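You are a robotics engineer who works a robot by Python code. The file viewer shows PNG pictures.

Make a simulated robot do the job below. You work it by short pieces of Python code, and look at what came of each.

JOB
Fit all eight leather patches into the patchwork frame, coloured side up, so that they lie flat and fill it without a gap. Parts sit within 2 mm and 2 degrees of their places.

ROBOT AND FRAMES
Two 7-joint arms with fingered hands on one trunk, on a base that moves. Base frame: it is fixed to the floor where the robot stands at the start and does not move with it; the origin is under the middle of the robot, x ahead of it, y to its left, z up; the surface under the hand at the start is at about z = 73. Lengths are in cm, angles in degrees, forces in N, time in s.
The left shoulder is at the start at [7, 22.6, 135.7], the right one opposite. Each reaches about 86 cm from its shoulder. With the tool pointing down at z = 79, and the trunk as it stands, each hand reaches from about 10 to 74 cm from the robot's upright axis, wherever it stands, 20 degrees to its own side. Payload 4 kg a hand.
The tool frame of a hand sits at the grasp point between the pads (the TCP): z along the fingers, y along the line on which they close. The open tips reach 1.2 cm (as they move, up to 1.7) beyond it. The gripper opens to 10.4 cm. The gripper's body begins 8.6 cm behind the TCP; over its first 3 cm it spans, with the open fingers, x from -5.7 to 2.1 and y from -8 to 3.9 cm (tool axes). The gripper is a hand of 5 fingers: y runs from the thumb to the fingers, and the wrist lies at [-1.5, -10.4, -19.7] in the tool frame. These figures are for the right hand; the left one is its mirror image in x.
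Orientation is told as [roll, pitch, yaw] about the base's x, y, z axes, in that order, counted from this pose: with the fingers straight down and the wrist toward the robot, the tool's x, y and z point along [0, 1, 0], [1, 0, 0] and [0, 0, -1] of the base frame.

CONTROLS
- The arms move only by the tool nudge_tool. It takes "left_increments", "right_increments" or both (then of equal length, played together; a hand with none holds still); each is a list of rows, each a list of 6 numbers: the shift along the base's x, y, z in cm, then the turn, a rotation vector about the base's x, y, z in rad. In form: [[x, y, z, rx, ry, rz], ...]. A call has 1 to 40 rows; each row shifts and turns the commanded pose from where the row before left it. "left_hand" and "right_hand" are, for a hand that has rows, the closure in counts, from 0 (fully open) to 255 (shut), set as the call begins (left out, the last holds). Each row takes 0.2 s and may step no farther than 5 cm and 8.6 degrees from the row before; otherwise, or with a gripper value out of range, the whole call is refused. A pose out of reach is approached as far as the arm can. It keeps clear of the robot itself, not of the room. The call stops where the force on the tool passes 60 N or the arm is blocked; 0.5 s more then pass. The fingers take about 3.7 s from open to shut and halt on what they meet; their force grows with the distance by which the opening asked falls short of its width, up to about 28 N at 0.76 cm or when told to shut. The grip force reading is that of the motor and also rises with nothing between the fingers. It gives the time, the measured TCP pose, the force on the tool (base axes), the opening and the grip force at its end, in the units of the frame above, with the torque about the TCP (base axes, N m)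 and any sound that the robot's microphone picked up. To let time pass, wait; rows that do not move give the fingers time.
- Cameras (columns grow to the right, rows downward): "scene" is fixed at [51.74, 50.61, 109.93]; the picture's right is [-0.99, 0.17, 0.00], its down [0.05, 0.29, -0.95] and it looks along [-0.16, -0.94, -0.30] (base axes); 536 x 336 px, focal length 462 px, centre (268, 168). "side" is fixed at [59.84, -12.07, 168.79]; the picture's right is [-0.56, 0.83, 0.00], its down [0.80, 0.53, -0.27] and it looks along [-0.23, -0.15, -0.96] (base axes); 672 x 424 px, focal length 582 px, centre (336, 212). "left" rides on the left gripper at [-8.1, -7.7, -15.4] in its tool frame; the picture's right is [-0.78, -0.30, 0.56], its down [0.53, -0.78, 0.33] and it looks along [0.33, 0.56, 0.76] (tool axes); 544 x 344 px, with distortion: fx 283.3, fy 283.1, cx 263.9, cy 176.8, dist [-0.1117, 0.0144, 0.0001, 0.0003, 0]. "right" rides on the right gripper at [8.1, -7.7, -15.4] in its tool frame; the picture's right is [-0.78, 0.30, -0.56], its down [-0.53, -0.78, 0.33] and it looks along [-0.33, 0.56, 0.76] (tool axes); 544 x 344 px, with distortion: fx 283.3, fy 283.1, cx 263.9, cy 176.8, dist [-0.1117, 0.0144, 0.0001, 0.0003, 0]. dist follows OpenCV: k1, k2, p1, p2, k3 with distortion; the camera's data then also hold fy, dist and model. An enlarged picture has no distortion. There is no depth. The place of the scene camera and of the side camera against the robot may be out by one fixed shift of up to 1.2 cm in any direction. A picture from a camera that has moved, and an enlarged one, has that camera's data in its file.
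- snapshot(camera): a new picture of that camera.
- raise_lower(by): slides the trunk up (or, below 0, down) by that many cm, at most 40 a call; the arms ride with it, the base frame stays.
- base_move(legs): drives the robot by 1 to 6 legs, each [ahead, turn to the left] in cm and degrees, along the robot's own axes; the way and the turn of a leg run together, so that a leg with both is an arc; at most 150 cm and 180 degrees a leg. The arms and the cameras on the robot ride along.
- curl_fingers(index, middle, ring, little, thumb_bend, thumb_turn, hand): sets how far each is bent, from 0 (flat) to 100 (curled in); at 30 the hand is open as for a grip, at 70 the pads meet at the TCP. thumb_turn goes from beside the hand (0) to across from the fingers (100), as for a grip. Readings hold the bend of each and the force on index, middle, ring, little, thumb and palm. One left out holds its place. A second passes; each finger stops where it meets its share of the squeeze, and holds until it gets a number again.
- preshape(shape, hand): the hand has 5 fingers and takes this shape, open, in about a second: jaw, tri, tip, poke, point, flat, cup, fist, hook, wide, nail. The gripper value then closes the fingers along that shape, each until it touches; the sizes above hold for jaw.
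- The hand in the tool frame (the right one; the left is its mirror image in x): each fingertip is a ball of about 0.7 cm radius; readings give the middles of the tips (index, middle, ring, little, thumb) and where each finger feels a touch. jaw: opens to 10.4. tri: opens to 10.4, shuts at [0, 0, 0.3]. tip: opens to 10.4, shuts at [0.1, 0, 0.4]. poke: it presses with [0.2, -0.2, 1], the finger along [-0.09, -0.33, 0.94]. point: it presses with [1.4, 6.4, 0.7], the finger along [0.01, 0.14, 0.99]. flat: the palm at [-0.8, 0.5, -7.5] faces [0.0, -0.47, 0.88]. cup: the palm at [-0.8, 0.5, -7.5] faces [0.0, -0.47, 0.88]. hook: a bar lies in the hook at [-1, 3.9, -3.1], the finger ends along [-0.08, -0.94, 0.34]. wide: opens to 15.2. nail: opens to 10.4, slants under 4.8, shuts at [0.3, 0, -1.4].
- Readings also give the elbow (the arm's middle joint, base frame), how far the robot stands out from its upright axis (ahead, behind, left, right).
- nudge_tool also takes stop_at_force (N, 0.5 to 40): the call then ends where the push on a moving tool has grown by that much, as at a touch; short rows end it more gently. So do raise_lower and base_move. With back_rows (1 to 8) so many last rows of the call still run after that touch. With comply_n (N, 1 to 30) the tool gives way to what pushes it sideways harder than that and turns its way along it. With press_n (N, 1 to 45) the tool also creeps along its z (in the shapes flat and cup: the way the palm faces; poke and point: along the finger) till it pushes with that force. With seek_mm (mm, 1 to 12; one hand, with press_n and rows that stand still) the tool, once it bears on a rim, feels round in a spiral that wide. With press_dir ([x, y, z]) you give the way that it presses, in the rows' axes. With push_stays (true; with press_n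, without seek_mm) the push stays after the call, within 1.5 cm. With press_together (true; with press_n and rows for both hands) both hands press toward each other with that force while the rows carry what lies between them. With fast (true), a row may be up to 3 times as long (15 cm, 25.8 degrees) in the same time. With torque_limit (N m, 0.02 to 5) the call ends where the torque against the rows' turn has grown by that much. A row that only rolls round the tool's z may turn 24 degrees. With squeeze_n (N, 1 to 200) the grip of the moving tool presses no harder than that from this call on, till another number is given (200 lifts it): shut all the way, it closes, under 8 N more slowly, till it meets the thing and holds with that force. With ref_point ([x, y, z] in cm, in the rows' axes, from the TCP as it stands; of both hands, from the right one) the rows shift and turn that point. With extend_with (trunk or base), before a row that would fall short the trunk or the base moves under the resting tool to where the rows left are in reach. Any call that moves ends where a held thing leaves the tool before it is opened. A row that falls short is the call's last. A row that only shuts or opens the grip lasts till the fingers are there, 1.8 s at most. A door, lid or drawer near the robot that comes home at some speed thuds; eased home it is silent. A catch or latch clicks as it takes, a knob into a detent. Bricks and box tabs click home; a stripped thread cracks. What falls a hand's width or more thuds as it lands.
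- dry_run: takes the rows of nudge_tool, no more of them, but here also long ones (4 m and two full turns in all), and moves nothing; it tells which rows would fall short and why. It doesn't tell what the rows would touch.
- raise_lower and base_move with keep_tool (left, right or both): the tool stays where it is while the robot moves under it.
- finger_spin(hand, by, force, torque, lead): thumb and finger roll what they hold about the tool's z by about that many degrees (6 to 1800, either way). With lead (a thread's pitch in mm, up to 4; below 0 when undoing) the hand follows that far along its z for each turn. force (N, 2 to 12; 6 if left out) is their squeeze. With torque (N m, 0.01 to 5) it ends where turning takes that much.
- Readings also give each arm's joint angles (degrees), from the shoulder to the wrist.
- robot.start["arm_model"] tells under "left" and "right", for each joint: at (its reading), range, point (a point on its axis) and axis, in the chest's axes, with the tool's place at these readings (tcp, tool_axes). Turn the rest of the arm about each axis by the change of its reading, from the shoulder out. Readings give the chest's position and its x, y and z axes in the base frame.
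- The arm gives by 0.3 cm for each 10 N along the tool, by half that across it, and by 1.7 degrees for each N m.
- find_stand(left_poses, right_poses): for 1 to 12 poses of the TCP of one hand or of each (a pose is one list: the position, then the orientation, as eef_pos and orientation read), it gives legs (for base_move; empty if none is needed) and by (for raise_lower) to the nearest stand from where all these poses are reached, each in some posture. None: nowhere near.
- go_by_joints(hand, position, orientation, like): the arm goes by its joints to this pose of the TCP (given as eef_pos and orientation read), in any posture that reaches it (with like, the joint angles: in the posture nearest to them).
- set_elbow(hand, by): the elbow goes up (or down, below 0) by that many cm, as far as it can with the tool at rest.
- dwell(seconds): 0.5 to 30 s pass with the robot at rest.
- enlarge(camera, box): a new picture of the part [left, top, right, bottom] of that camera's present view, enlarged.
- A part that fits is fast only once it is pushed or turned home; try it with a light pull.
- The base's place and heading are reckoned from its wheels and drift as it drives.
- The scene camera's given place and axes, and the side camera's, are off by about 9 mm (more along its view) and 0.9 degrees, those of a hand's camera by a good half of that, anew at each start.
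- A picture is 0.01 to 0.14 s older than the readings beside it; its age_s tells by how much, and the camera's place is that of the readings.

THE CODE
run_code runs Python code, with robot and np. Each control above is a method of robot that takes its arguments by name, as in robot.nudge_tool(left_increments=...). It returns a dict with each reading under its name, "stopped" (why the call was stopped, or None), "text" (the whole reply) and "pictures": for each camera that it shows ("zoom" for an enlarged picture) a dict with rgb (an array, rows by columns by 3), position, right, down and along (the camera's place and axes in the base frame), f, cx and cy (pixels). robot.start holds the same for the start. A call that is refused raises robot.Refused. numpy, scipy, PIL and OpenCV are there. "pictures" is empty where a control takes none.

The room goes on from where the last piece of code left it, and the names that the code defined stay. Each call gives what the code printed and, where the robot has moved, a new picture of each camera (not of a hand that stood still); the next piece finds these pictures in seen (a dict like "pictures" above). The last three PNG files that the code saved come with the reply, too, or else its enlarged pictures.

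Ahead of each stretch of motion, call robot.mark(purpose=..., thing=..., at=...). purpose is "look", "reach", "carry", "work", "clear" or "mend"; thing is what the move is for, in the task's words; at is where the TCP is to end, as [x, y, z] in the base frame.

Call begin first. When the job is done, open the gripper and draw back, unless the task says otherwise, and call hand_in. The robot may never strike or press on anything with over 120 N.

Request:
begin()

```text
The code runs in /workdir/runs/start0.
t: 0.0
left_eef_pos: [36.68, -7.02, 103.21]
left_orientation: [-0.1, 0.0, 0.0]
left_ft_force: [1.0, 0.4, -0.7]
left_ft_torque: [0.0, 0.02, -0.02]
left_opening: 10.37
left_grasp_force: 0.0
left_shape: jaw
left_bend: [30.0, 30.0, 30.0, 30.0, 30.0, 97.0]
left_finger forces: [0.0, 0.0, 0.0, 0.0, 0.1, 0.0]
left_fingertips: [[-0.6, 5.82, 0.33], [1.13, 5.92, 0.38], [2.78, 6.07, 0.01], [4.3, 5.7, -1.93], [-0.01, -5.89, 0.17]]
left_joint angles: [40.3, 4.0, -77.8, 118.1, 4.5, -114.8, 79.7]
left_elbow: [29.09, 22.96, 110.75]
right_eef_pos: [28.69, -37.48, 100.01]
right_orientation: [0.0, 0.0, 0.0]
right_ft_force: [0.7, -0.5, 0.0]
right_ft_torque: [-0.01, -0.03, 0.01]
right_opening: 10.39
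right_grasp_force: 0.1
right_shape: jaw
right_bend: [30.0, 30.0, 30.0, 30.0, 30.0, 97.0]
right_finger forces: [0.0, 0.0, 0.0, 0.0, 0.1, 0.0]
right_fingertips: [[0.64, 5.8, 0.33], [-1.0, 5.92, 0.38], [-2.79, 5.91, 0.07], [-4.33, 5.65, -1.88], [0.03, -5.93, 0.17]]
right_joint angles: [-41.6, 22.3, 35.8, 140.2, 42.4, -70.1, -3.3]
right_elbow: [-11.62, -36.02, 112.27]
trunk travel left (down, up): [-85.2, 8.8]
robot x, y, heading: [-0.05, -0.1, 0.1]
stands out: [44.3, 27.0, 30.8, 44.3]
chest position: [-0.07, 0.1, 135.77]
chest axes: [[1.0, 0.0, -0.0001], [0.0, 1.0, 0.0001], [0.0001, -0.0001, 1.0]]
at 0 s; pictures: scene, right, left, side
```

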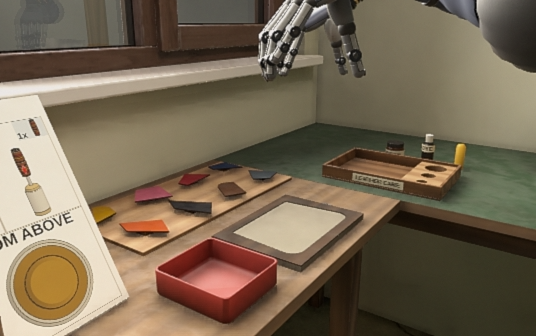

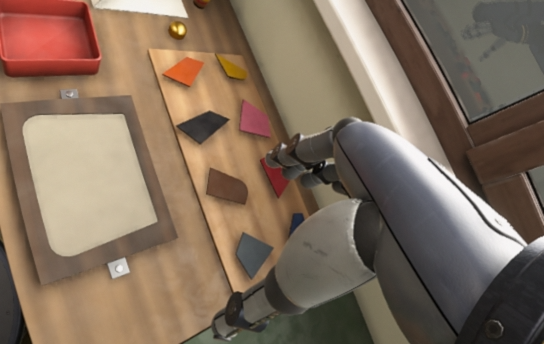

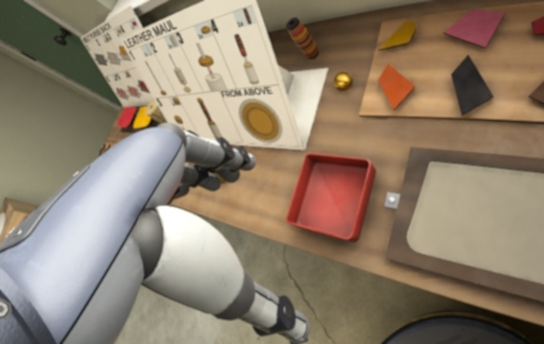

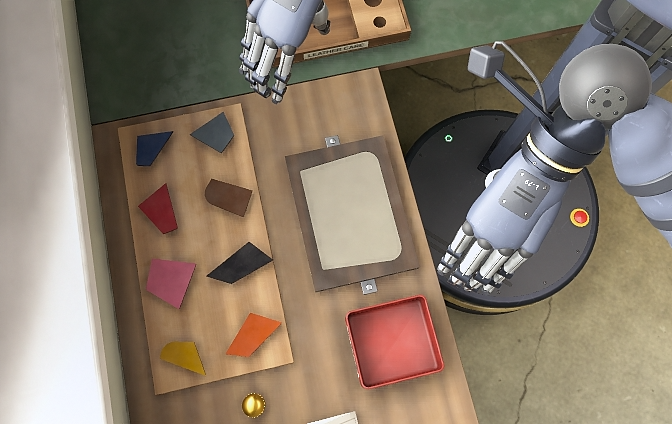

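```python
print(robot.start.keys())
for k,v in robot.start['pictures'].items():
    print(k, {a:(b if a!='rgb' else b.shape) for a,b in v.items()})
print(robot.start['arm_model'])
r=robot.enlarge(camera='side',box=[100,90,320,240])
r=robot.enlarge(camera='side',box=[110,230,330,400])
r=robot.enlarge(camera='side',box=[260,120,450,310])
print(r['text'])
print({a:(b if a!='rgb' else b.shape) for a,b in r['pictures']['zoom'].items()})
```

```text
dict_keys(['stopped', 'text', 't', 'left_eef_pos', 'left_orientation', 'left_ft_force', 'left_ft_torque', 'left_opening', 'left_grasp_force', 'left_shape', 'left_bend', 'left_finger forces', 'left_fingertips', 'left_joint angles', 'left_elbow', 'right_eef_pos', 'right_orientation', 'right_ft_force', 'right_ft_torque', 'right_opening', 'right_grasp_force', 'right_shape', 'right_bend', 'right_finger forces', 'right_fingertips', 'right_joint angles', 'right_elbow', 'trunk travel left (down, up)', 'robot x, y, heading', 'stands out', 'chest position', 'chest axes', 'pictures', 'arm_model'])
scene {'position': array([ 51.74,  50.61, 109.93]), 'right': array([-0.9861,  0.1662,  0.    ]), 'down': array([ 0.0497,  0.2948, -0.9543]), 'along': array([-0.1586, -0.941 , -0.299 ]), 'f': 461.6, 'cx': 268.0, 'cy': 168.0, 'age_s': 0.079, 'rgb': (336, 536, 3)}
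right {'position': array([ 20.92, -29.42, 115.46]), 'right': array([ 0.295 , -0.7768,  0.5563]), 'down': array([-0.7779, -0.5334, -0.3322]), 'along': array([ 0.5549, -0.3347, -0.7617]), 'f': 283.3, 'cx': 263.9, 'cy': 176.8, 'fy': 283.1, 'dist': array([-1.117e-01,  1.440e-02,  1.000e-04,  3.000e-04,  0.000e+00]), 'model': 'radial', 'age_s': 0.048, 'rgb': (344, 544, 3)}
left {'position': array([ 29.1 , -15.19, 118.48]), 'right': array([-0.2972, -0.776 , -0.5563]), 'down': array([-0.777 ,  0.5352, -0.3314]), 'along': array([ 0.5549,  0.3338, -0.762 ]), 'f': 283.3, 'cx': 263.9, 'cy': 176.8, 'fy': 283.1, 'dist': array([-1.117e-01,  1.440e-02,  1.000e-04,  3.000e-04,  0.000e+00]), 'model': 'radial', 'age_s': 0.047, 'rgb': (344, 544, 3)}
side {'position': array([ 59.84, -12.07, 168.79]), 'right': array([-0.5561,  0.8311,  0.    ]), 'down': array([ 0.7993,  0.5348, -0.2741]), 'along': array([-0.2278, -0.1524, -0.9617]), 'f': 582.5, 'cx': 336.0, 'cy': 212.0, 'age_s': 0.099, 'rgb': (424, 672, 3)}
{'left': {'at': [40.27, 4.02, -77.83, 118.13, 4.45, -114.84, 79.71], 'range': [[-66.0, 170.0], [-23.0, 147.0], [-147.0, 147.0], [2.0, 144.0], [-164.0, 164.0], [-115.0, 115.0], [-172.0, 172.0]], 'point': [[6.99, 15.52, 0.01], [6.99, 22.52, 0.0], [13.37, 23.21, -7.53], [28.68, 22.88, -24.94], [28.79, 13.23, -21.91], [26.19, -5.6, -12.78], [29.5, -5.6, -17.17]], 'axis': [[0.0, -1.0, 0.0001], [0.7629, 0.0001, 0.6465], [-0.6449, -0.07, 0.761], [-0.7362, -0.2104, -0.6432], [0.1231, 0.8929, -0.433], [-0.7857, -0.1788, -0.5922], [-0.6019, -0.0003, 0.7986]], 'slides': [False, False, False, False, False, False, False], 'tcp': [36.64, -7.09, -32.51], 'tool_axes': [[-0.0003, 1.0, 0.0001], [1.0, 0.0003, 0.0001], [0.0001, 0.0001, -1.0]]}, 'right': {'at': [-41.64, 22.35, 35.76, 140.23, 42.39, -70.07, -3.26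], 'range': [[-66.0, 170.0], [-23.0, 147.0], [-147.0, 147.0], [2.0, 144.0], [-164.0, 164.0], [-115.0, 115.0], [-172.0, 172.0]], 'point': [[6.99, -15.48, 0.01], [6.99, -22.48, 0.01], [0.9, -26.25, -6.83], [-11.78, -36.11, -23.55], [-1.94, -37.96, -22.1], [18.19, -39.09, -15.93], [21.5, -39.09, -20.32]], 'axis': [[0.0, -1.0, 0.0001], [-0.7474, 0.0001, 0.6644], [-0.6145, -0.3803, -0.6912], [-0.2318, -0.7505, 0.6189], [0.9547, -0.0535, 0.2927], [-0.0455, -0.9984, -0.0342], [0.6019, 0.0, -0.7986]], 'slides': [False, False, False, False, False, False, False], 'tcp': [28.63, -37.59, -35.65], 'tool_axes': [[0.0001, 1.0, 0.0], [1.0, -0.0001, 0.0001], [0.0001, 0.0, -1.0]]}}
2.23 times; it has an f, cx and cy of its own
{'position': array([ 59.84, -12.07, 168.79]), 'right': array([-0.5561,  0.8311,  0.    ]), 'down': array([ 0.7993,  0.5348, -0.2741]), 'along': array([-0.2278, -0.1524, -0.9617]), 'f': 1299.8, 'cx': 293.6, 'cy': 205.3, 'age_s': 0.099, 'rgb': (424, 672, 3)}
at 0 s; pictures: 002_zoom.png, 003_zoom.png, 004_zoom.png
```

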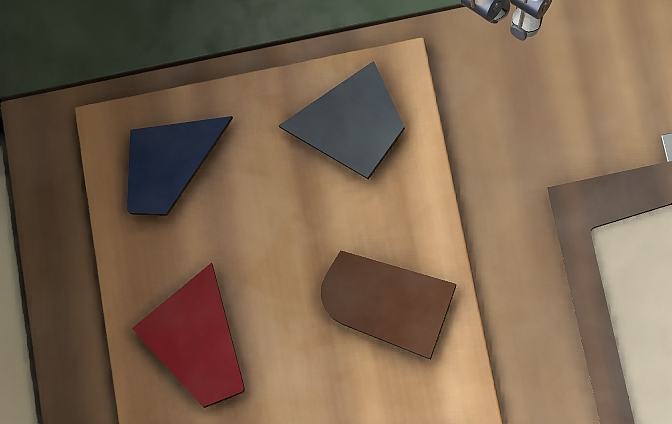

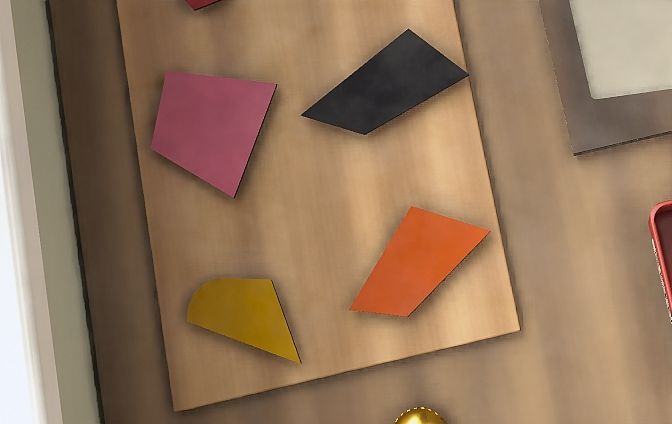

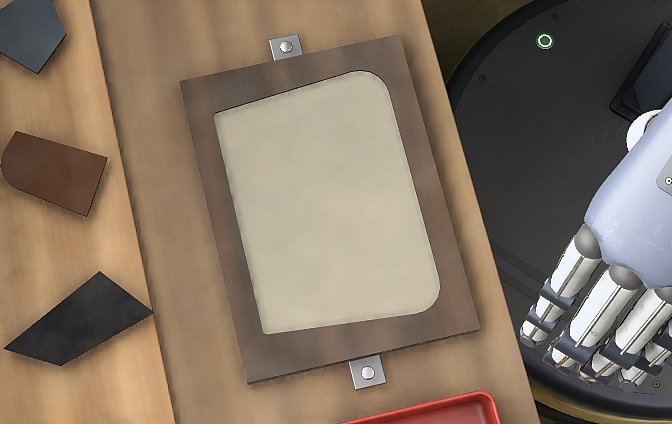

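```python
r=robot.enlarge(camera='scene',box=[80,180,200,255])
r=robot.enlarge(camera='scene',box=[170,150,290,225])
r=robot.enlarge(camera='scene',box=[205,185,370,280])
```

```text
at 0 s; pictures: 005_zoom.png, 006_zoom.png, 007_zoom.png
```

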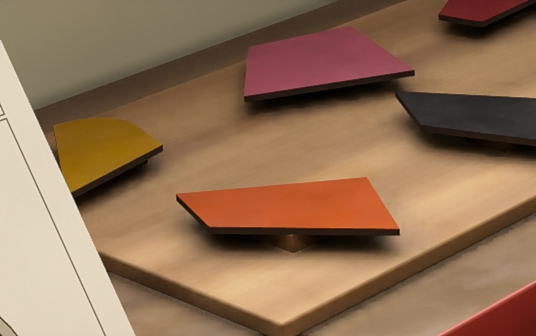

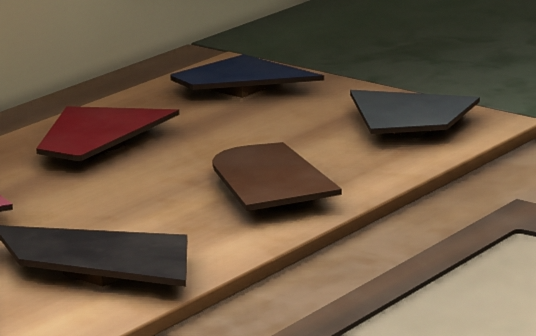

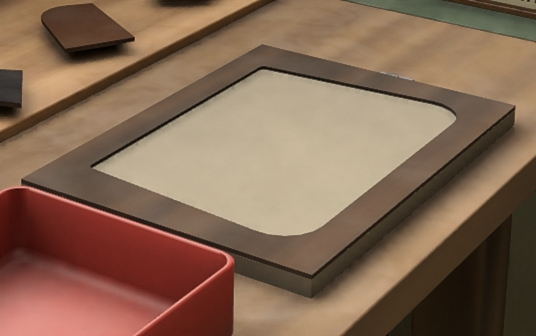

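```python
import cv2, pickle, os
from PIL import Image
def sv(name,a): Image.fromarray(np.clip(a,0,255).astype(np.uint8)).save(name)
cen={'navy':(153,149),'grey':(213,132),'red':(159,208),'brown':(228,198),'pink':(170,284),'black':(240,262),'yellow':(183,358),'orange':(253,335)}
Z={}
for k,(u,v) in cen.items():
    r=robot.enlarge(camera='side',box=[u-56,v-35,u+56,v+35])
    Z[k]=r['pictures']['zoom']
    print(k,r['text'],Z[k]['f'],Z[k]['cx'],Z[k]['cy'])
ks=list(cen)
sv('a.png',np.vstack([np.hstack([Z[ks[0]]['rgb'],Z[ks[1]]['rgb']]),np.hstack([Z[ks[2]]['rgb'],Z[ks[3]]['rgb']])]))
sv('b.png',np.vstack([np.hstack([Z[ks[4]]['rgb'],Z[ks[5]]['rgb']]),np.hstack([Z[ks[6]]['rgb'],Z[ks[7]]['rgb']])]))
FZ=[]
for (u,v) in [(330,170),(370,165),(340,265),(380,250)]:
    r=robot.enlarge(camera='side',box=[u-56,v-35,u+56,v+35]); FZ.append(r['pictures']['zoom'])
sv('c.png',np.vstack([np.hstack([FZ[0]['rgb'],FZ[1]['rgb']]),np.hstack([FZ[2]['rgb'],FZ[3]['rgb']])]))
print(os.listdir('.'))
```

```text
navy 6.00 times; it has an f, cx and cy of its own 3494.8 1434.0 590.0
grey 6.00 times; it has an f, cx and cy of its own 3494.8 1074.0 692.0
red 6.00 times; it has an f, cx and cy of its own 3494.8 1398.0 236.0
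brown 6.00 times; it has an f, cx and cy of its own 3494.8 984.0 296.0
pink 6.00 times; it has an f, cx and cy of its own 3494.8 1332.0 -220.0
black 6.00 times; it has an f, cx and cy of its own 3494.8 912.0 -88.0
yellow 6.00 times; it has an f, cx and cy of its own 3494.8 1254.0 -664.0
orange 6.00 times; it has an f, cx and cy of its own 3494.8 834.0 -526.0
['now.json', '.link', '.new', 'a.png', '.mark', 'c.png', '.shown', 'printed.txt', 'pics', 'b.png']
at 0 s; pictures: a.png, b.png, c.png
```

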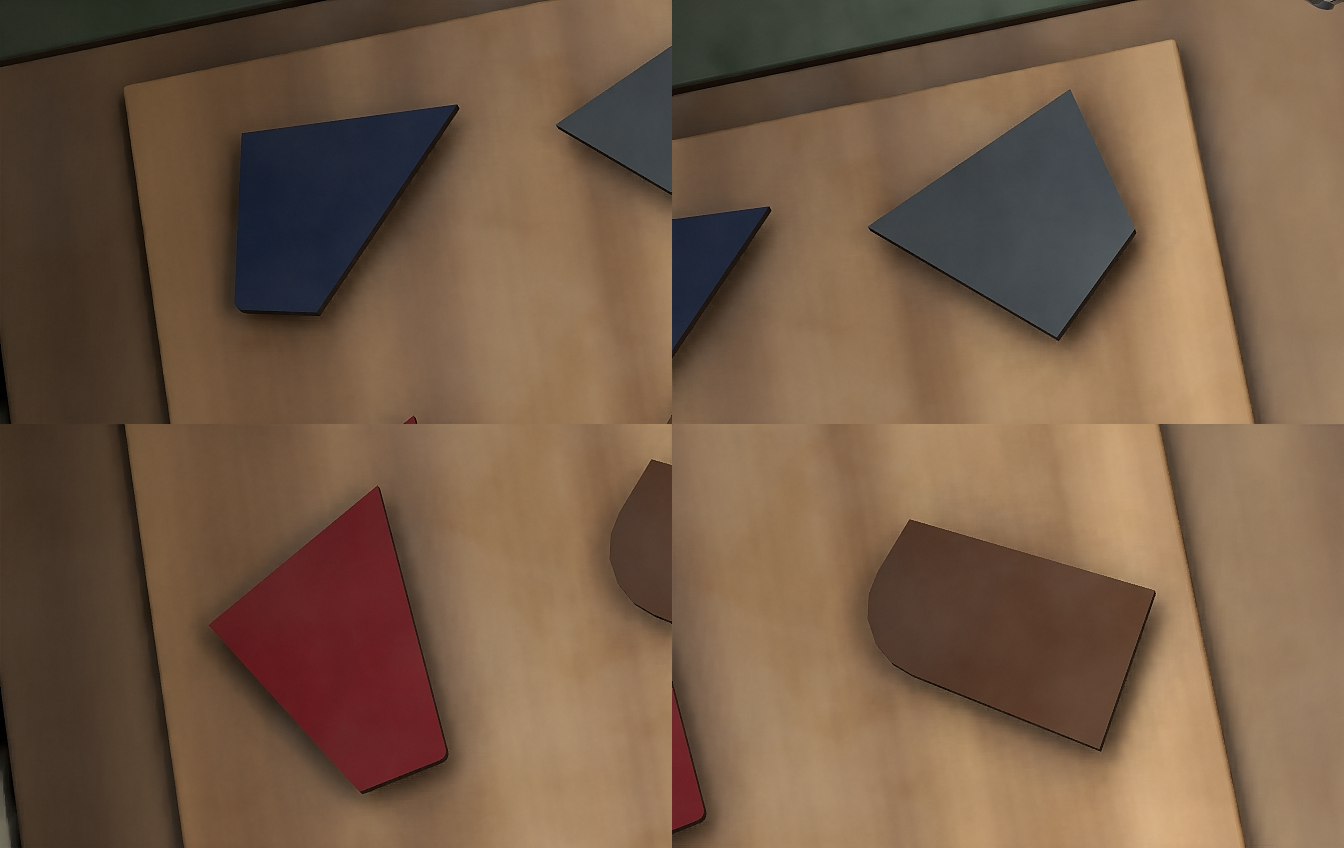

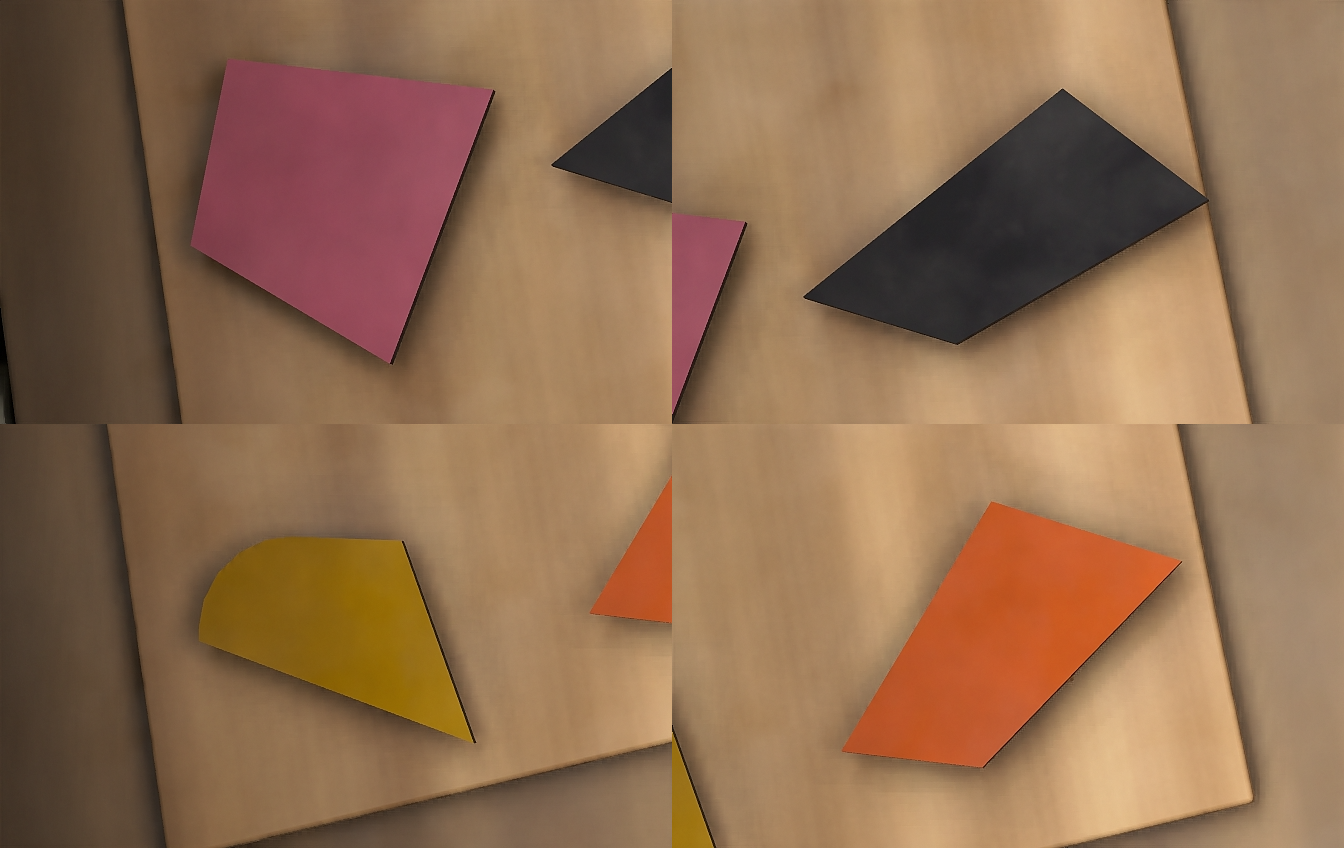

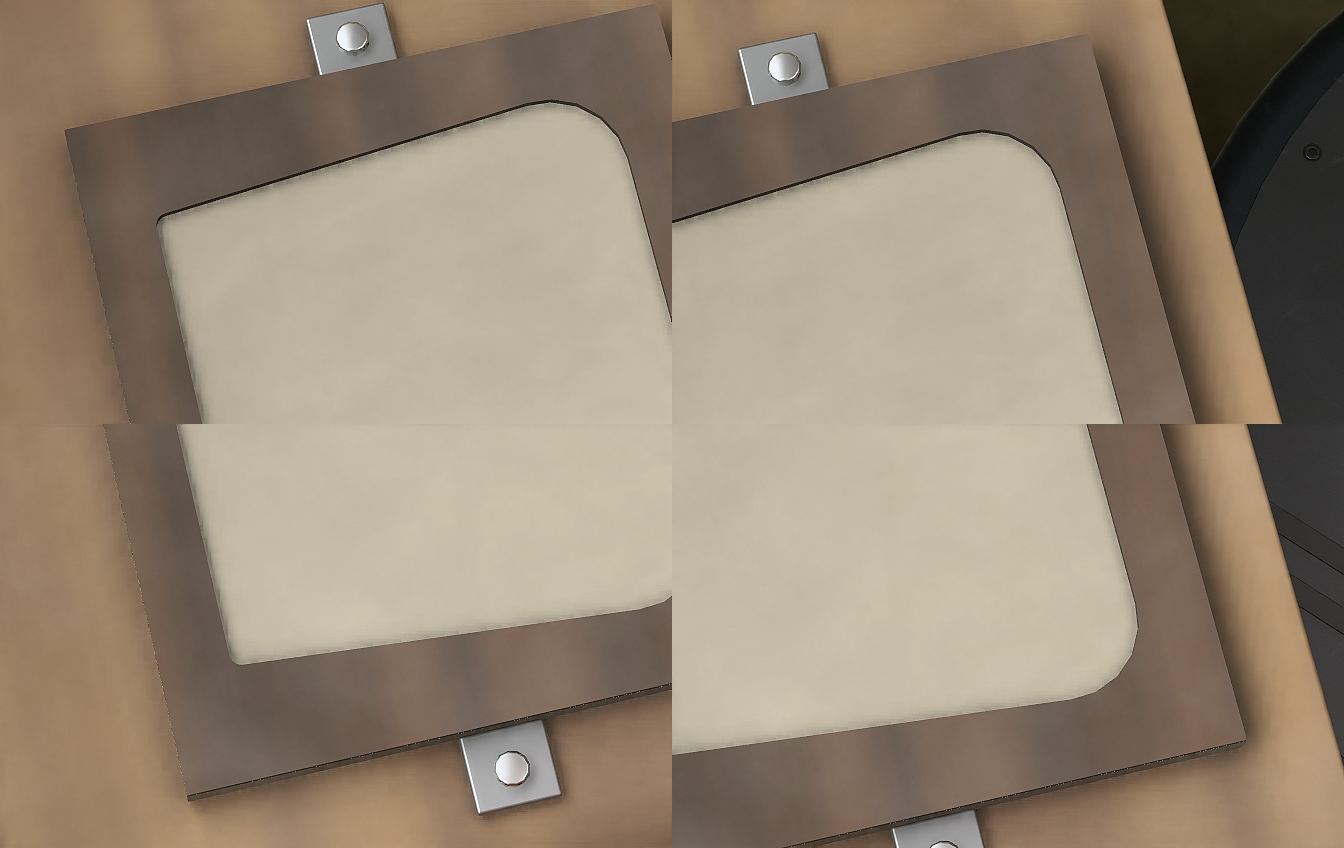

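```python
H={}
H['r1']=robot.enlarge(camera='right',box=[130,40,310,154])['pictures']['zoom']
H['r2']=robot.enlarge(camera='right',box=[160,155,350,290])['pictures']['zoom']
H['r3']=robot.enlarge(camera='right',box=[0,80,200,290])['pictures']['zoom']
H['l1']=robot.enlarge(camera='left',box=[354,0,544,120])['pictures']['zoom']
H['l2']=robot.enlarge(camera='left',box=[344,135,544,300])['pictures']['zoom']
for k,v in H.items(): print(k,{a:(b if a!='rgb' else b.shape) for a,b in v.items()})
sv('a.png',np.vstack([np.hstack([H['r1']['rgb'],H['r2']['rgb']]),np.hstack([H['r3']['rgb'],H['l1']['rgb']])]))
sv('b.png',H['l2']['rgb'])
S={}
for k,b in {'s1':[85,195,175,251],'s2':[125,170,215,226],'s3':[195,152,285,208],'s4':[205,185,370,280]}.items():
    S[k]=robot.enlarge(camera='scene',box=b)['pictures']['zoom']
sv('c.png',np.vstack([np.hstack([S['s1']['rgb'],S['s2']['rgb']]),np.hstack([S['s3']['rgb'],S['s4']['rgb']])]))
```

```text
r1 {'position': array([ 20.92, -29.42, 115.46]), 'right': array([ 0.295 , -0.7768,  0.5563]), 'down': array([-0.7779, -0.5334, -0.3322]), 'along': array([ 0.5549, -0.3347, -0.7617]), 'f': 804.1, 'cx': 405.3, 'cy': 410.5, 'age_s': 0.048, 'rgb': (346, 544, 3)}
r2 {'position': array([ 20.92, -29.42, 115.46]), 'right': array([ 0.295 , -0.7768,  0.5563]), 'down': array([-0.7779, -0.5334, -0.3322]), 'along': array([ 0.5549, -0.3347, -0.7617]), 'f': 702.2, 'cx': 295.4, 'cy': 54.9, 'age_s': 0.048, 'rgb': (346, 544, 3)}
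r3 {'position': array([ 20.92, -29.42, 115.46]), 'right': array([ 0.295 , -0.7768,  0.5563]), 'down': array([-0.7779, -0.5334, -0.3322]), 'along': array([ 0.5549, -0.3347, -0.7617]), 'f': 409.0, 'cx': 484.6, 'cy': 158.7, 'age_s': 0.048, 'rgb': (346, 544, 3)}
l1 {'position': array([ 29.1 , -15.19, 118.48]), 'right': array([-0.2972, -0.776 , -0.5563]), 'down': array([-0.777 ,  0.5352, -0.3314]), 'along': array([ 0.5549,  0.3338, -0.762 ]), 'f': 634.9, 'cx': -205.3, 'cy': 474.2, 'age_s': 0.047, 'rgb': (346, 544, 3)}
l2 {'position': array([ 29.1 , -15.19, 118.48]), 'right': array([-0.2972, -0.776 , -0.5563]), 'down': array([-0.777 ,  0.5352, -0.3314]), 'along': array([ 0.5549,  0.3338, -0.762 ]), 'f': 513.4, 'cx': -64.6, 'cy': 86.0, 'age_s': 0.047, 'rgb': (346, 544, 3)}
at 0 s; pictures: a.png, b.png, c.png
```

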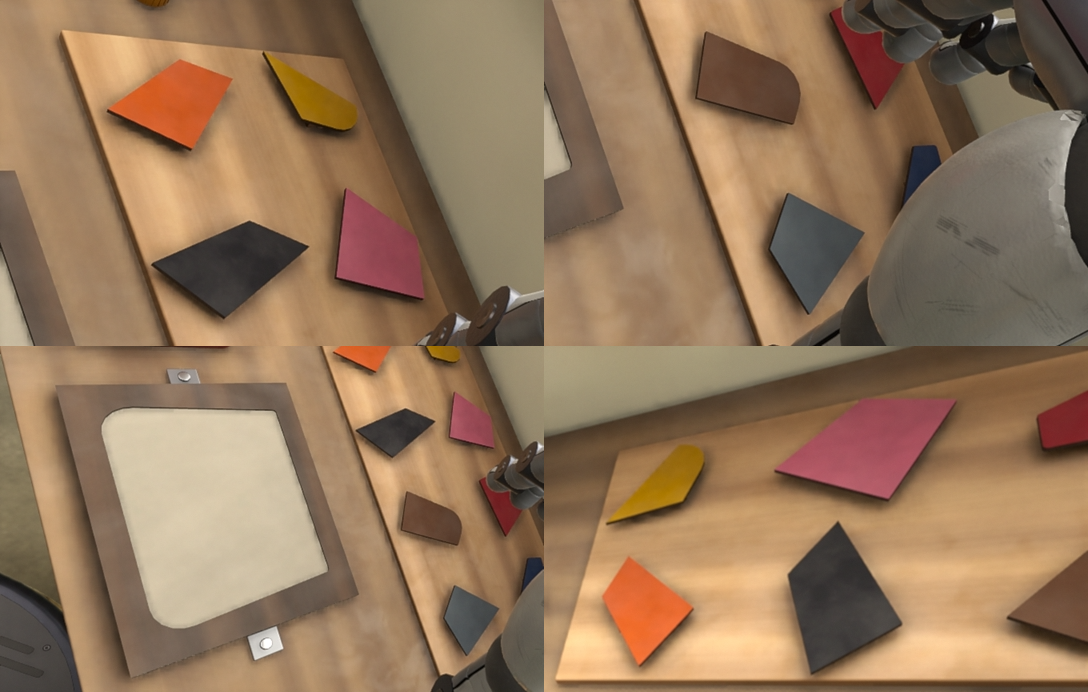

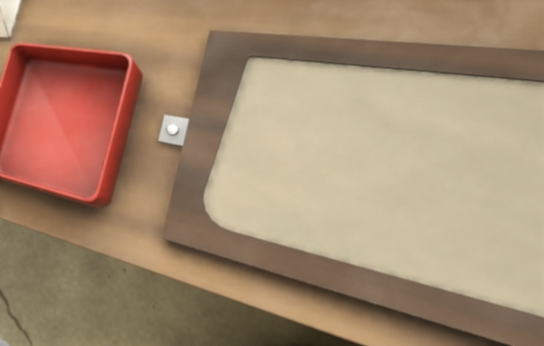

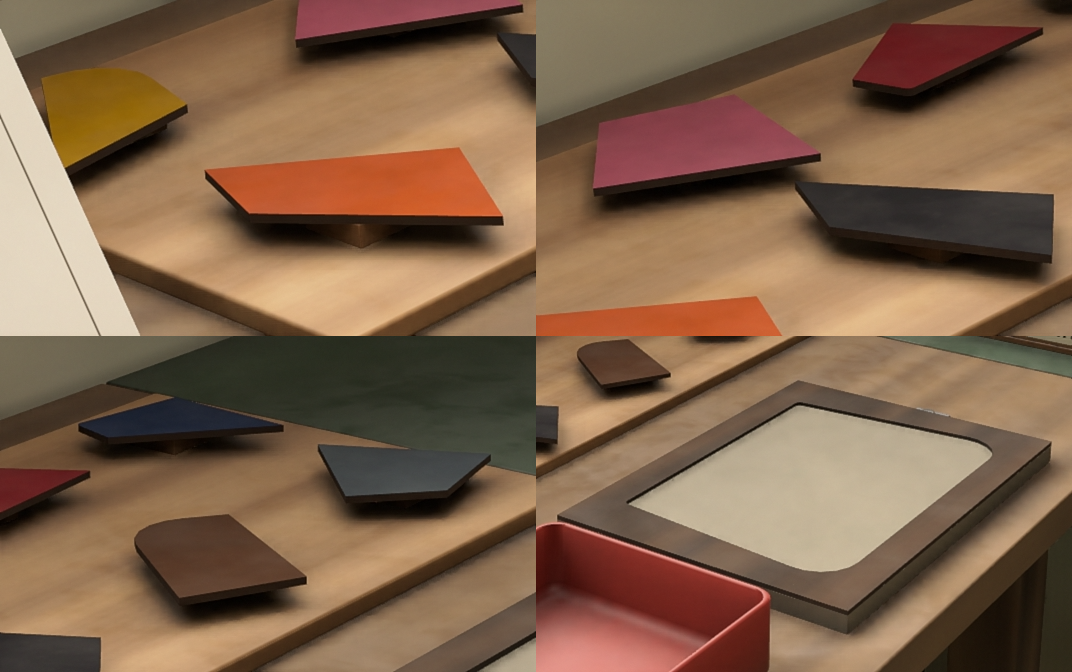

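```python
from scipy.optimize import least_squares
from scipy.spatial.transform import Rotation as Rot
side_c={'navy':[(242,133),(457,104),(318,312),(235,309)],
'grey':[(398,89),(463,230),(385,337),(196,226)],
'red':[(378,62),(447,334),(360,367),(209,202)],
'brown':[(238,95),(482,166),(428,324),(170,224)],
'pink':[(227,58),(492,90),(390,363),(190,245)],
'black':[(390,88),(535,200),(284,343),(131,297)],
'yellow':[(402,117),(473,318),(199,217),(205,108)],
'orange':[(319,77),(509,137),(310,343),(170,327)]}
rounded={'navy':3,'red':1,'brown':3,'yellow':3}
obs=[]
for k,c in side_c.items():
    for i,p in enumerate(c):
        if rounded.get(k)!=i: obs.append(('side',Z[k],(k,i),p))
obs+=[('side',FZ[0],('F',0),(65,129)),('side',FZ[1],('F',1),(415,35)),('side',FZ[3],('F',2),(573,316)),('side',FZ[2],('F',3),(187,371))]
def add(cam,pic,L):
    for k,i,u,v in L: obs.append((cam,pic,(k,i),(u,v)))
add('right',H['r1'],[('orange',2,180,59),('orange',3,233,79),('orange',0,192,148),('orange',1,108,109),('yellow',1,264,51),('yellow',0,303,119),('black',2,249,221),('black',3,309,246),('black',0,225,316),('black',1,153,263),('pink',2,346,188),('pink',1,337,277),('pink',0,424,297)])
add('right',H['r2'],[('brown',2,162,32),('brown',1,154,95),('brown',0,250,122),('grey',2,245,193),('grey',3,320,233),('grey',0,265,312),('grey',1,227,248),('red',0,332,107)])
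add('right',H['r3'],[('F',2,56,39),('F',3,286,37),('F',0,358,248),('F',1,131,330)])
add('left',H['l1'],[('yellow',1,63,176),('yellow',0,140,154),('pink',2,232,124),('pink',1,345,152),('pink',0,413,54),('pink',3,317,52),('orange',3,85,210),('orange',0,149,261),('orange',1,96,319),('orange',2,59,252),('black',3,294,175),('black',0,358,277),('black',1,268,326),('black',2,244,229),('brown',2,464,271)])
add('left',H['l2'],[('F',3,210,31),('F',2,165,238)])
add('scene',S['s1'],[('orange',3,205,171),('orange',0,459,148),('orange',1,503,216),('orange',2,249,213),('yellow',0,187,104),('yellow',2,42,78)])
add('scene',S['s2'],[('pink',2,58,188),('pink',1,285,153),('pink',0,200,95),('pink',3,63,123),('black',3,260,183),('black',0,517,195),('black',1,516,255),('black',2,294,227),('red',2,317,81),('red',3,356,24),('red',0,507,27)])
add('scene',S['s3'],[('navy',1,283,90),('navy',0,176,62),('navy',2,104,102),('grey',3,318,109),('grey',0,490,118),('grey',1,444,155),('grey',2,347,160),('brown',0,229,178),('brown',1,306,241),('brown',2,183,261)])
add('scene',S['s4'],[('F',0,263,44),('F',1,515,105),('F',2,312,274),('F',3,22,180)])
def camRT(pic,corr=None):
    R=np.array([pic['right'],pic['down'],pic['along']],float)
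    U,_,Vt=np.linalg.svd(R); R=U@Vt
    p=np.array(pic['position'],float)
    if corr is not None:
        p=p+R.T@corr[:3]; R=Rot.from_rotvec(corr[3:6]).as_matrix()@R
    return R,p
def proj(pic,P,corr=None):
    R,p=camRT(pic,corr); q=(np.atleast_2d(P)-p)@R.T
    x=q[:,0]/q[:,2]; y=q[:,1]/q[:,2]
    if pic.get('dist') is not None:
        k1,k2,p1,p2,k3=pic['dist']; r2=x*x+y*y; d=1+k1*r2+k2*r2*r2+k3*r2**3
        x,y=x*d+2*p1*x*y+p2*(r2+2*x*x), y*d+p1*(r2+2*y*y)+2*p2*x*y
    return np.c_[pic['f']*x+pic['cx'],pic.get('fy',pic['f'])*y+pic['cy']]
def back(pic,uv,z,corr=None):
    R,p=camRT(pic,corr); uv=np.atleast_2d(np.array(uv,float))
    if pic.get('dist') is not None:
        K=np.array([[pic['f'],0,pic['cx']],[0,pic['fy'],pic['cy']],[0,0,1]])
        xy=cv2.undistortPoints(uv.reshape(-1,1,2),K,np.array(pic['dist'])).reshape(-1,2)
    else: xy=(uv-[pic['cx'],pic['cy']])/pic['f']
    d=np.c_[xy,np.ones(len(xy))]@R
    return p+d*((z-p[2])/d[:,2])[:,None]
keys=sorted({o[2] for o in obs}); cams=['side','scene','right','left']
P0={}
for o in obs:
    if o[0]=='side': P0[o[2]]=back(o[1],o[3],75)[0][:2]
def unpack(x):
    C={c:x[6*i:6*i+6] for i,c in enumerate(cams)}
    zp,zf=x[24:26]
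    P={k:np.r_[x[26+2*i:28+2*i],zf if k[0]=='F' else zp] for i,k in enumerate(keys)}
    return C,P,zp,zf
def res(x):
    C,P,zp,zf=unpack(x); r=[]
    for c,pic,k,uv in obs: r+=list((proj(pic,P[k],C[c])[0]-np.array(uv)-0.5)/0.8)
    for c in cams:
        s=(0.8,0.009) if c in('side','scene') else (0.3,0.005)
        r+=list(C[c][:3]/s[0])+list(C[c][3:]/s[1])
    return np.array(r)
x0=np.r_[np.zeros(24),75,74.5,np.concatenate([P0[k] for k in keys])]
sol=least_squares(res,x0)
C,P,zp,zf=unpack(sol.x)
np.set_printoptions(precision=3,suppress=True,linewidth=160)
cov=np.linalg.inv(sol.jac.T@sol.jac); sd=np.sqrt(np.diag(cov))
print(C,zp,zf,sd[24:30],np.sqrt(np.mean(sol.fun**2)),np.abs(sol.fun).max())
for k in keys: print(k,P[k])
```

```text
{'side': array([ 0.285, -0.644,  0.381,  0.007, -0.015,  0.005]), 'scene': array([ 0.238,  0.494, -0.038,  0.006,  0.006,  0.008]), 'right': array([ 0.06 ,  0.107,  0.188, -0.005, -0.007, -0.001]), 'left': array([-0.283, -0.069, -0.074,  0.003,  0.   , -0.008])} 75.22105439292827 74.55428071069073 [0.414 0.419 0.225 0.282 0.226 0.235] 0.7715809344225105 3.7559892638596892
('F', 0) [ 33.211 -38.383  74.554]
('F', 1) [ 20.475 -26.445  74.554]
('F', 2) [36.703 -9.009 74.554]
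('F', 3) [ 49.506 -20.911  74.554]
('black', 0) [ 48.865 -34.458  75.221]
('black', 1) [ 49.15  -29.415  75.221]
('black', 2) [ 56.067 -32.705  75.221]
('black', 3) [ 57.348 -36.826  75.221]
('brown', 0) [ 43.604 -46.076  75.221]
('brown', 1) [ 41.482 -39.177  75.221]
('brown', 2) [ 45.957 -37.725  75.221]
('grey', 0) [ 32.642 -51.826  75.221]
('grey', 1) [ 35.139 -47.67   75.221]
('grey', 2) [ 38.981 -47.541  75.221]
('grey', 3) [ 39.299 -54.038  75.221]
('navy', 0) [ 44.551 -61.269  75.221]
('navy', 1) [ 40.42  -56.756  75.221]
('navy', 2) [ 47.668 -56.068  75.221]
('orange', 0) [ 58.084 -27.502  75.221]
('orange', 1) [ 56.563 -22.463  75.221]
('orange', 2) [ 63.726 -23.691  75.221]
('orange', 3) [ 65.411 -26.933  75.221]
('pink', 0) [ 59.898 -45.823  75.221]
('pink', 1) [ 56.612 -39.401  75.221]
('pink', 2) [ 63.914 -37.173  75.221]
('pink', 3) [ 64.437 -43.47   75.221]
('red', 0) [ 48.525 -51.921  75.221]
('red', 2) [ 55.701 -46.869  75.221]
('red', 3) [ 54.344 -53.24   75.221]
('yellow', 0) [ 66.669 -32.104  75.221]
('yellow', 1) [ 69.655 -27.5    75.221]
('yellow', 2) [ 71.567 -34.879  75.221]
at 0 s; pictures: none, as the robot has not moved
```

```python
def ortho(pics,z,corr,x0,x1,y0,y1,s=40):
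    # picture: up = +x, left = +y
    h=int((x1-x0)*s); w=int((y1-y0)*s)
    jj,ii=np.meshgrid(np.arange(w),np.arange(h))
    Pw=np.c_[x1-(ii.ravel()+.5)/s,y1-(jj.ravel()+.5)/s,np.full(h*w,z)]
    out=np.zeros((h,w,3),np.uint8)
    for pic in pics:
        uv=proj(pic,Pw,corr).reshape(h,w,2).astype(np.float32)-0.5
        im=cv2.remap(pic['rgb'],uv[...,0],uv[...,1],cv2.INTER_LINEAR)
        Hh,Ww=pic['rgb'].shape[:2]
        m=(uv[...,0]>1)&(uv[...,0]<Ww-2)&(uv[...,1]>1)&(uv[...,1]<Hh-2)
        out[m]=im[m]
    return out
poly={}
for k,c in side_c.items():
    poly[k]=back(Z[k],np.array(c)+0.5,zp,C['side'])[:,:2]
def desc(p):
    n=len(p); L=[np.linalg.norm(p[(i+1)%n]-p[i]) for i in range(n)]
    A=[np.degrees(np.arccos(np.dot(p[i-1]-p[i],p[(i+1)%n]-p[i])/L[i]/L[i-1])) for i in range(n)]
    ar=0.5*sum(p[i][0]*p[(i+1)%n][1]-p[i][1]*p[(i+1)%n][0] for i in range(n))
    return np.round(L,2),np.round(A,1),round(ar,2)
for k in poly: print(k,*desc(poly[k]))
FZ2=[]
for v in (175,215,255):
    for u in (325,385):
        FZ2.append(robot.enlarge(camera='side',box=[u-56,v-35,u+56,v+35])['pictures']['zoom'])
o=ortho(FZ+FZ2,zf,C['side'],18,52,-41,-7,30)
sv('a.png',o)
g=o.astype(int)
m=((g[...,1]>135)&(g[...,2]>110)&(g[...,0]-g[...,2]>8)&(g[...,0]-g[...,1]<25)).astype(np.uint8)
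m=cv2.morphologyEx(m,cv2.MORPH_OPEN,np.ones((5,5),np.uint8))
cs,_=cv2.findContours(m,cv2.RETR_EXTERNAL,cv2.CHAIN_APPROX_NONE)
c=max(cs,key=cv2.contourArea)[:,0,:].astype(float)
fr=np.c_[52-(c[:,1]+.5)/30,-7-(c[:,0]+.5)/30]
print(cv2.contourArea(fr.astype(np.float32)), sum(desc(p)[2] for p in poly.values()))
print(desc(np.array([P[('F',i)][:2] for i in range(4)])))
```

```text
navy [6.13 7.23 2.34 5.35] [ 95.7  52.9 116.5  95. ] -23.88
grey [4.87 3.88 6.52 7.04] [ 77.5 122.6  90.9  69. ] -29.38
red [8.22 2.48 6.5  5.97] [ 64.3  94.5 111.9  89.3] -29.57
brown [7.22 4.76 7.81 4.14] [97.2 90.6 84.6 87.6] -33.35
pink [7.24 7.63 6.34 5.08] [ 89.5  79.9  77.5 113.1] -42.01
black [5.09 7.66 4.33 8.84] [101.9  68.  132.9  57.2] -34.12
yellow [5.47 7.62 2.75 5.13] [115.6  47.7 110.6  86.1] -22.46
orange [5.28 7.27 3.66 7.36] [102.2  63.5 127.3  67. ] -29.57
246.6833328405737 -244.34
(array([17.46, 23.82, 17.48, 23.89]), array([89.9, 90.2, 90. , 89.9]), np.float64(-416.72))
at 0 s; pictures: a.png
```

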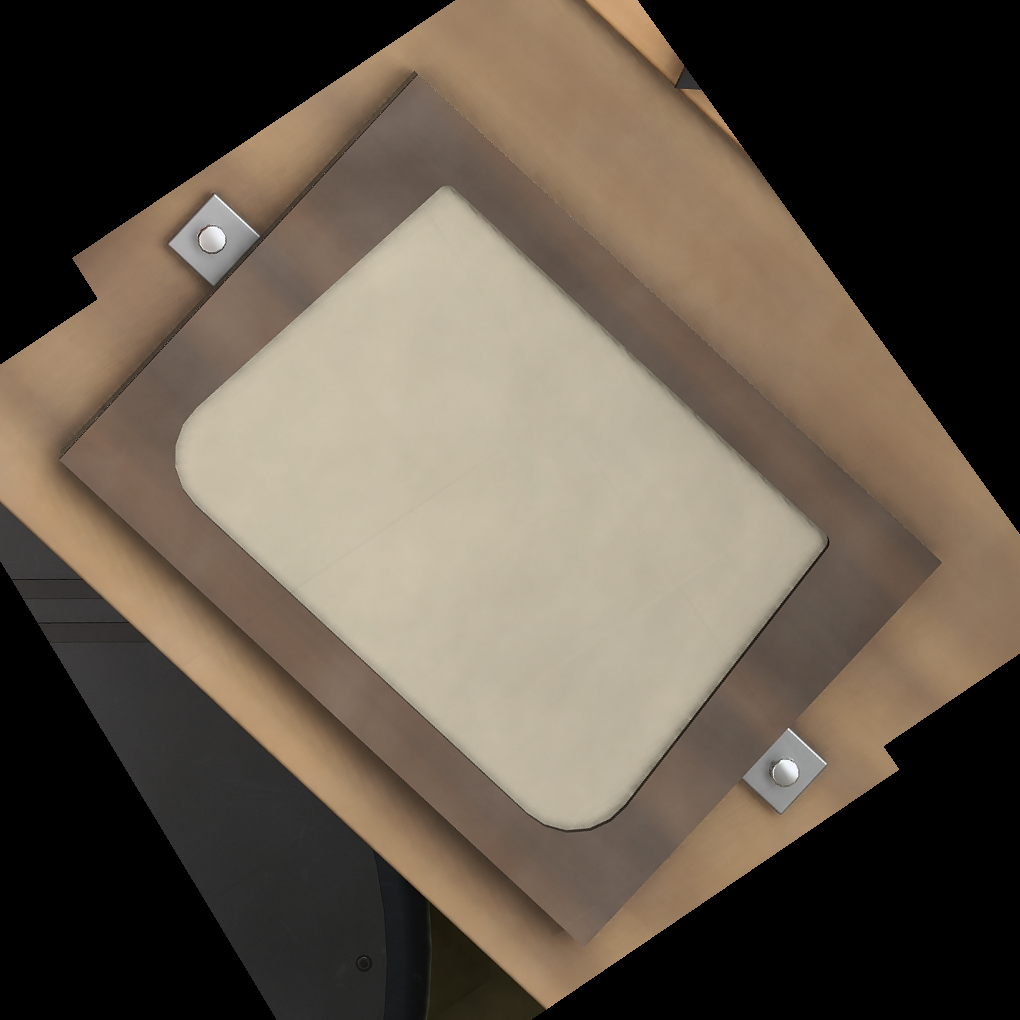

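```python
from scipy.ndimage import map_coordinates, gaussian_filter1d
def prof(pic,uv):
    im=pic['rgb'].astype(float)
    return np.stack([map_coordinates(im[...,c],[uv[...,1]-0.5,uv[...,0]-0.5],order=1,mode='nearest') for c in range(3)],-1)
def inter(l1,l2):
    A=np.array([l1[1],-l2[1]]).T; t=np.linalg.solve(A,l2[0]-l1[0]); return l1[0]+t[0]*l1[1]
def fitline(p):
    for _ in range(3):
        m=p.mean(0); d=np.linalg.svd(p-m)[2][0]; e=np.abs((p-m)@[-d[1],d[0]])
        p=p[e<max(2.5*np.median(e),1e-6)]
    return m,d
def edge_px(pic,a,b,cen,t0=.12,t1=.88,w=3.0):
    a=np.array(a,float);b=np.array(b,float); d=(b-a)/np.linalg.norm(b-a); n=np.array([-d[1],d[0]])
    if n@(a-cen)<0:n=-n
    s=np.arange(-w-3,w+3.01,0.25); pts=[]
    for t in np.linspace(t0,t1,25):
        p=a+t*(b-a)
        pr=np.mean([prof(pic,p+o*d+s[:,None]*n) for o in (-2,-1,0,1,2)],0)
        g=np.linalg.norm(gaussian_filter1d(pr,2,axis=0,order=1),axis=1)
        g[np.abs(s)>w]=0
        # first strong peak from inside
        idx=[i for i in range(1,len(g)-1) if g[i]>=g[i-1] and g[i]>=g[i+1] and g[i]>0.45*g.max()]
        pts.append(p+s[idx[0]]*n)
    return np.array(pts)
poly2={}; ims=[]
for k,c in side_c.items():
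    c=np.array(c,float)+.5; L=[]
    for i in range(4):
        j=(i+1)%4; t0,t1=.1,.9
        if k in('brown','yellow'):
            ln=np.linalg.norm(c[i]-c[j])
            if rounded[k]==i: t0=82/ln; t1=.96
            if rounded[k]==j: t1=1-82/ln; t0=.04
        L.append(fitline(edge_px(Z[k],c[i],c[j],c.mean(0),t0,t1)))
    c2=np.array([inter(L[i-1],L[i]) for i in range(4)])
    print(k,(c2-c).round(1).tolist())
    poly2[k]=back(Z[k],c2,zp,C['side'])[:,:2]
    print('   ',*desc(poly2[k]))
Fo=np.array([P[('F',i)][:2] for i in range(4)]); O=Fo.mean(0)
eu=(Fo[1]-Fo[2]+Fo[0]-Fo[3]); eu/=np.linalg.norm(eu); ev=np.array([-eu[1],eu[0]])
M=np.array([eu,ev]); 
toF=lambda p:(np.array(p)[...,:2]-O)@M.T
toW=lambda q:np.array(q)@M+O
print(O,eu,ev,np.degrees(np.arctan2(ev[1],ev[0])))
# frame inner top edge, sampled from the wood side
def fe(pic,a,b,outside):
    return toF(back(pic,edge_px(pic,a,b,np.array(outside),.03,.97,4.0),zf,C['side']))
E={}
E['right']=np.vstack([fe(FZ[0],(165,213),(520,104),(300,0))])
E['near']=np.vstack([fe(FZ[1],(390,190),(450,415),(600,300)),fe(FZ[3],(416,5),(463,175),(600,50))])
E['left']=np.vstack([fe(FZ[2],(245,240),(635,186),(400,400)),fe(FZ[3],(5,329),(395,276),(200,420))])
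E['far']=np.vstack([fe(FZ[0],(158,230),(201,418),(0,350)),fe(FZ[2],(178,5),(229,228),(0,200))])
FL={k:fitline(v) for k,v in E.items()}
for k in FL: print(k,FL[k],np.std((E[k]-FL[k][0])@[-FL[k][1][1],FL[k][1][0]]))
FI=np.array([inter(FL['left'],FL['far']),inter(FL['far'],FL['right']),inter(FL['right'],FL['near']),inter(FL['near'],FL['left'])])
print(FI,desc(FI))
```

```text
navy [[-0.9, -0.1], [-0.3, -0.2], [-1.8, 0.0], [-1.4, 0.1]]
    [6.15 7.25 2.33 5.36] [ 95.8  52.6 116.7  94.8] -23.92
grey [[-0.4, -0.6], [-0.4, -1.7], [-0.8, 0.1], [-0.8, 0.1]]
    [4.84 3.94 6.52 7.06] [ 77.6 122.7  90.6  69.1] -29.51
red [[-0.9, -1.1], [0.3, -1.4], [-1.0, 0.5], [-1.3, -1.3]]
    [8.22 2.53 6.55 5.97] [ 64.6  95.1 110.9  89.4] -29.91
brown [[-1.8, -0.4], [0.5, -0.2], [-1.0, 0.8], [-3.7, -3.1]]
    [7.28 4.8  7.93 4.09] [98.5 90.1 84.4 87. ] -33.69
pink [[0.3, 0.1], [1.0, -1.0], [-0.7, 0.3], [-0.1, -0.0]]
    [7.25 7.68 6.33 5.08] [ 89.9  79.4  77.6 113.1] -42.16
black [[0.0, -0.2], [3.0, 0.5], [-2.0, 0.7], [-2.0, 0.3]]
    [5.16 7.78 4.33 8.88] [102.5  67.2 133.2  57.1] -34.66
yellow [[-1.0, -1.0], [0.6, 1.0], [-1.5, -0.8], [3.4, 1.2]]
    [5.53 7.69 2.7  5.01] [115.2  47.3 108.1  89.4] -22.41
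orange [[-0.3, -0.2], [0.1, -0.4], [-0.2, -0.1], [-1.0, -0.5]]
    [5.29 7.28 3.68 7.36] [102.4  63.4 127.2  67. ] -29.68
[ 34.974 -23.687] [-0.682 -0.732] [ 0.732 -0.682] -42.973602497184764
right (array([9.301, 1.187]), array([ 0.089, -0.996])) 0.0025032149144961235
near (array([-0.931, -6.772]), array([-1.   , -0.001])) 0.006764771856360076
left (array([-9.306,  0.747]), array([-0.087, -0.996])) 0.0028799995820751783
far (array([-0.779,  6.811]), array([-1., -0.])) 0.014892099419067514
[[-8.774  6.81 ]
 [ 8.799  6.814]
 [10.009 -6.761]
 [-9.966 -6.781]] (array([17.57, 13.63, 19.97, 13.64]), array([95. , 95.1, 85. , 84.9]), np.float64(-255.0))
at 0 s; pictures: none, as the robot has not moved
```

```python
def area_c(p):
    x,y=p[:,0],p[:,1]; cr=x*np.roll(y,-1)-np.roll(x,-1)*y; A=cr.sum()/2
    return np.array([((x+np.roll(x,-1))*cr).sum(),((y+np.roll(y,-1))*cr).sum()])/(6*A)
def R2(a): a=np.radians(a); return np.array([[np.cos(a),-np.sin(a)],[np.sin(a),np.cos(a)]])
# the short straight bits at the big round corners are badly measured: make those corners 85 deg
def unit(v): return v/np.linalg.norm(v)
p=poly2['brown']; p[0]=back(Z['brown'],(238.0,95.3),zp,C['side'])[0,:2]; d=unit(p[3]-p[2]); p[3]=inter((p[2],d),(p[0],R2(-95)@d))
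p=poly2['yellow']; p[2]=back(Z['yellow'],(198.8,217.2),zp,C['side'])[0,:2]; d=unit(p[0]-p[3]); p[3]=inter((p[0],d),(p[2],R2(95)@d))
for k in('brown','yellow'): print(k,*desc(poly2[k]))
names=list(poly2); cW={k:area_c(poly2[k]) for k in names}; loc={k:poly2[k]-cW[k] for k in names}
FIW=toW(FI)
# (piece, edge) against (piece or frame, edge)
pairs=[('red',0,'F',3),('red',1,'F',0),('grey',3,'F',0),('orange',0,'F',0),('navy',2,'F',0),('navy',3,'F',1),('brown',2,'F',1),('brown',3,'F',2),('pink',1,'F',2),('black',0,'F',2),('yellow',2,'F',2),('yellow',3,'F',3),
('red',2,'grey',2),('grey',0,'orange',3),('orange',1,'navy',1),('brown',1,'navy',0),('brown',0,'pink',0),('pink',2,'black',3),('black',1,'yellow',1),('yellow',0,'red',3),('grey',1,'black',2),('orange',2,'pink',3)]
def ang(v): return np.degrees(np.arctan2(v[1],v[0]))
x0=[]
for k in names:
    _,i,_,j=[q for q in pairs if q[0]==k and q[2]=='F'][0]
    x0+=[*O,(ang(FIW[(j+1)%4]-FIW[j])-ang(loc[k][(i+1)%4]-loc[k][i])+180)%360-180]
def place(k,t): return loc[k]@R2(t[2]).T+np.array(t[:2])
def gaps(T):
    Q={k:place(k,T[k]) for k in T}; Q['F']=FIW; out=[]
    for a,i,b,j in pairs:
        if a not in Q or b not in Q: continue
        d=unit(Q[b][(j+1)%4]-Q[b][j]); n=np.array([-d[1],d[0]])*(-1 if b=='F' else 1)
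        out.append((a,i,b,j,(Q[a][i]-Q[b][j])@n,(Q[a][(i+1)%4]-Q[b][j])@n))
    return out
def rs(x):
    T={k:x[3*i:3*i+3] for i,k in enumerate(names)}
    return np.array([[g[4]-x[24+(g[2]=='F')],g[5]-x[24+(g[2]=='F')]] for g in gaps(T)]).ravel().tolist()+[0.3*(x[24]-x[25])]
s=least_squares(rs,x0+[.07,.07]); TG={k:s.x[3*i:3*i+3] for i,k in enumerate(names)}
print('gap',s.x[24:],np.abs(s.fun).max())
for k in names: print(k,cW[k],TG[k],toF(TG[k]))
col={'navy':(30,50,110),'grey':(100,110,115),'red':(170,30,40),'brown':(120,70,45),'pink':(210,100,130),'black':(40,40,40),'yellow':(200,160,20),'orange':(240,110,40)}
im=np.full((800,1100,3),230,np.uint8); px=lambda q:np.int32(np.c_[550+50*q[:,0],400-50*q[:,1]])
cv2.polylines(im,[px(FI)],True,(0,0,0),1)
for k in names:
    q=toF(place(k,TG[k])); cv2.fillPoly(im,[px(q)],col[k])
    for i in range(4):
        m=(q[i]+q[(i+1)%4])/2; m=m+0.5*unit(q.mean(0)-m); cv2.putText(im,str(i),tuple(px(m[None])[0].tolist()),0,.6,(255,255,255),2)
sv('a.png',im)
a=robot.enlarge(camera='scene',box=[250,20,370,90])['pictures']['zoom']; S['fing']=a
b=robot.enlarge(camera='scene',box=[255,180,345,236])['pictures']['zoom']; S['s5']=b
c=robot.enlarge(camera='scene',box=[260,225,350,281])['pictures']['zoom']; S['s6']=c
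d=robot.enlarge(camera='scene',box=[200,200,290,256])['pictures']['zoom']; S['s7']=d
sv('b.png',np.vstack([np.hstack([a['rgb'],b['rgb']]),np.hstack([c['rgb'],d['rgb']])]))
a=robot.enlarge(camera='right',box=[250,125,350,195])['pictures']['zoom']; H['rf']=a
b=robot.enlarge(camera='right',box=[190,275,290,344])['pictures']['zoom']; H['rt']=b
sv('c.png',np.hstack([a['rgb'],b['rgb']]))
```

```text
brown [7.24 4.8  8.04 4.11] [100.4  90.1  84.4  85. ] -33.85
yellow [5.53 7.66 2.72 5.19] [115.2  47.4 112.4  85. ] -22.65
gap [0.065 0.073] 0.019577703744212374
navy [ 44.943 -58.171] [ 32.838 -30.905 -74.79 ] [6.737 3.357]
grey [ 36.607 -50.577] [ 39.763 -24.837  65.218] [-2.423  4.288]
red [ 52.775 -49.816] [ 41.725 -20.36  -99.77 ] [-7.036  2.671]
brown [ 44.702 -42.039] [  27.888  -27.194 -139.76 ] [ 7.396 -2.794]
pink [ 61.065 -41.272] [ 30.956 -22.715  30.306] [ 2.028 -3.603]
black [ 52.648 -33.358] [ 35.055 -19.24  -39.677] [-3.309 -2.972]
yellow [ 69.274 -32.429] [  37.659  -15.891 -169.935] [-7.535 -3.35 ]
orange [ 60.684 -25.195] [ 35.866 -27.956 120.216] [2.515 3.563]
at 0 s; pictures: a.png, b.png, c.png
```

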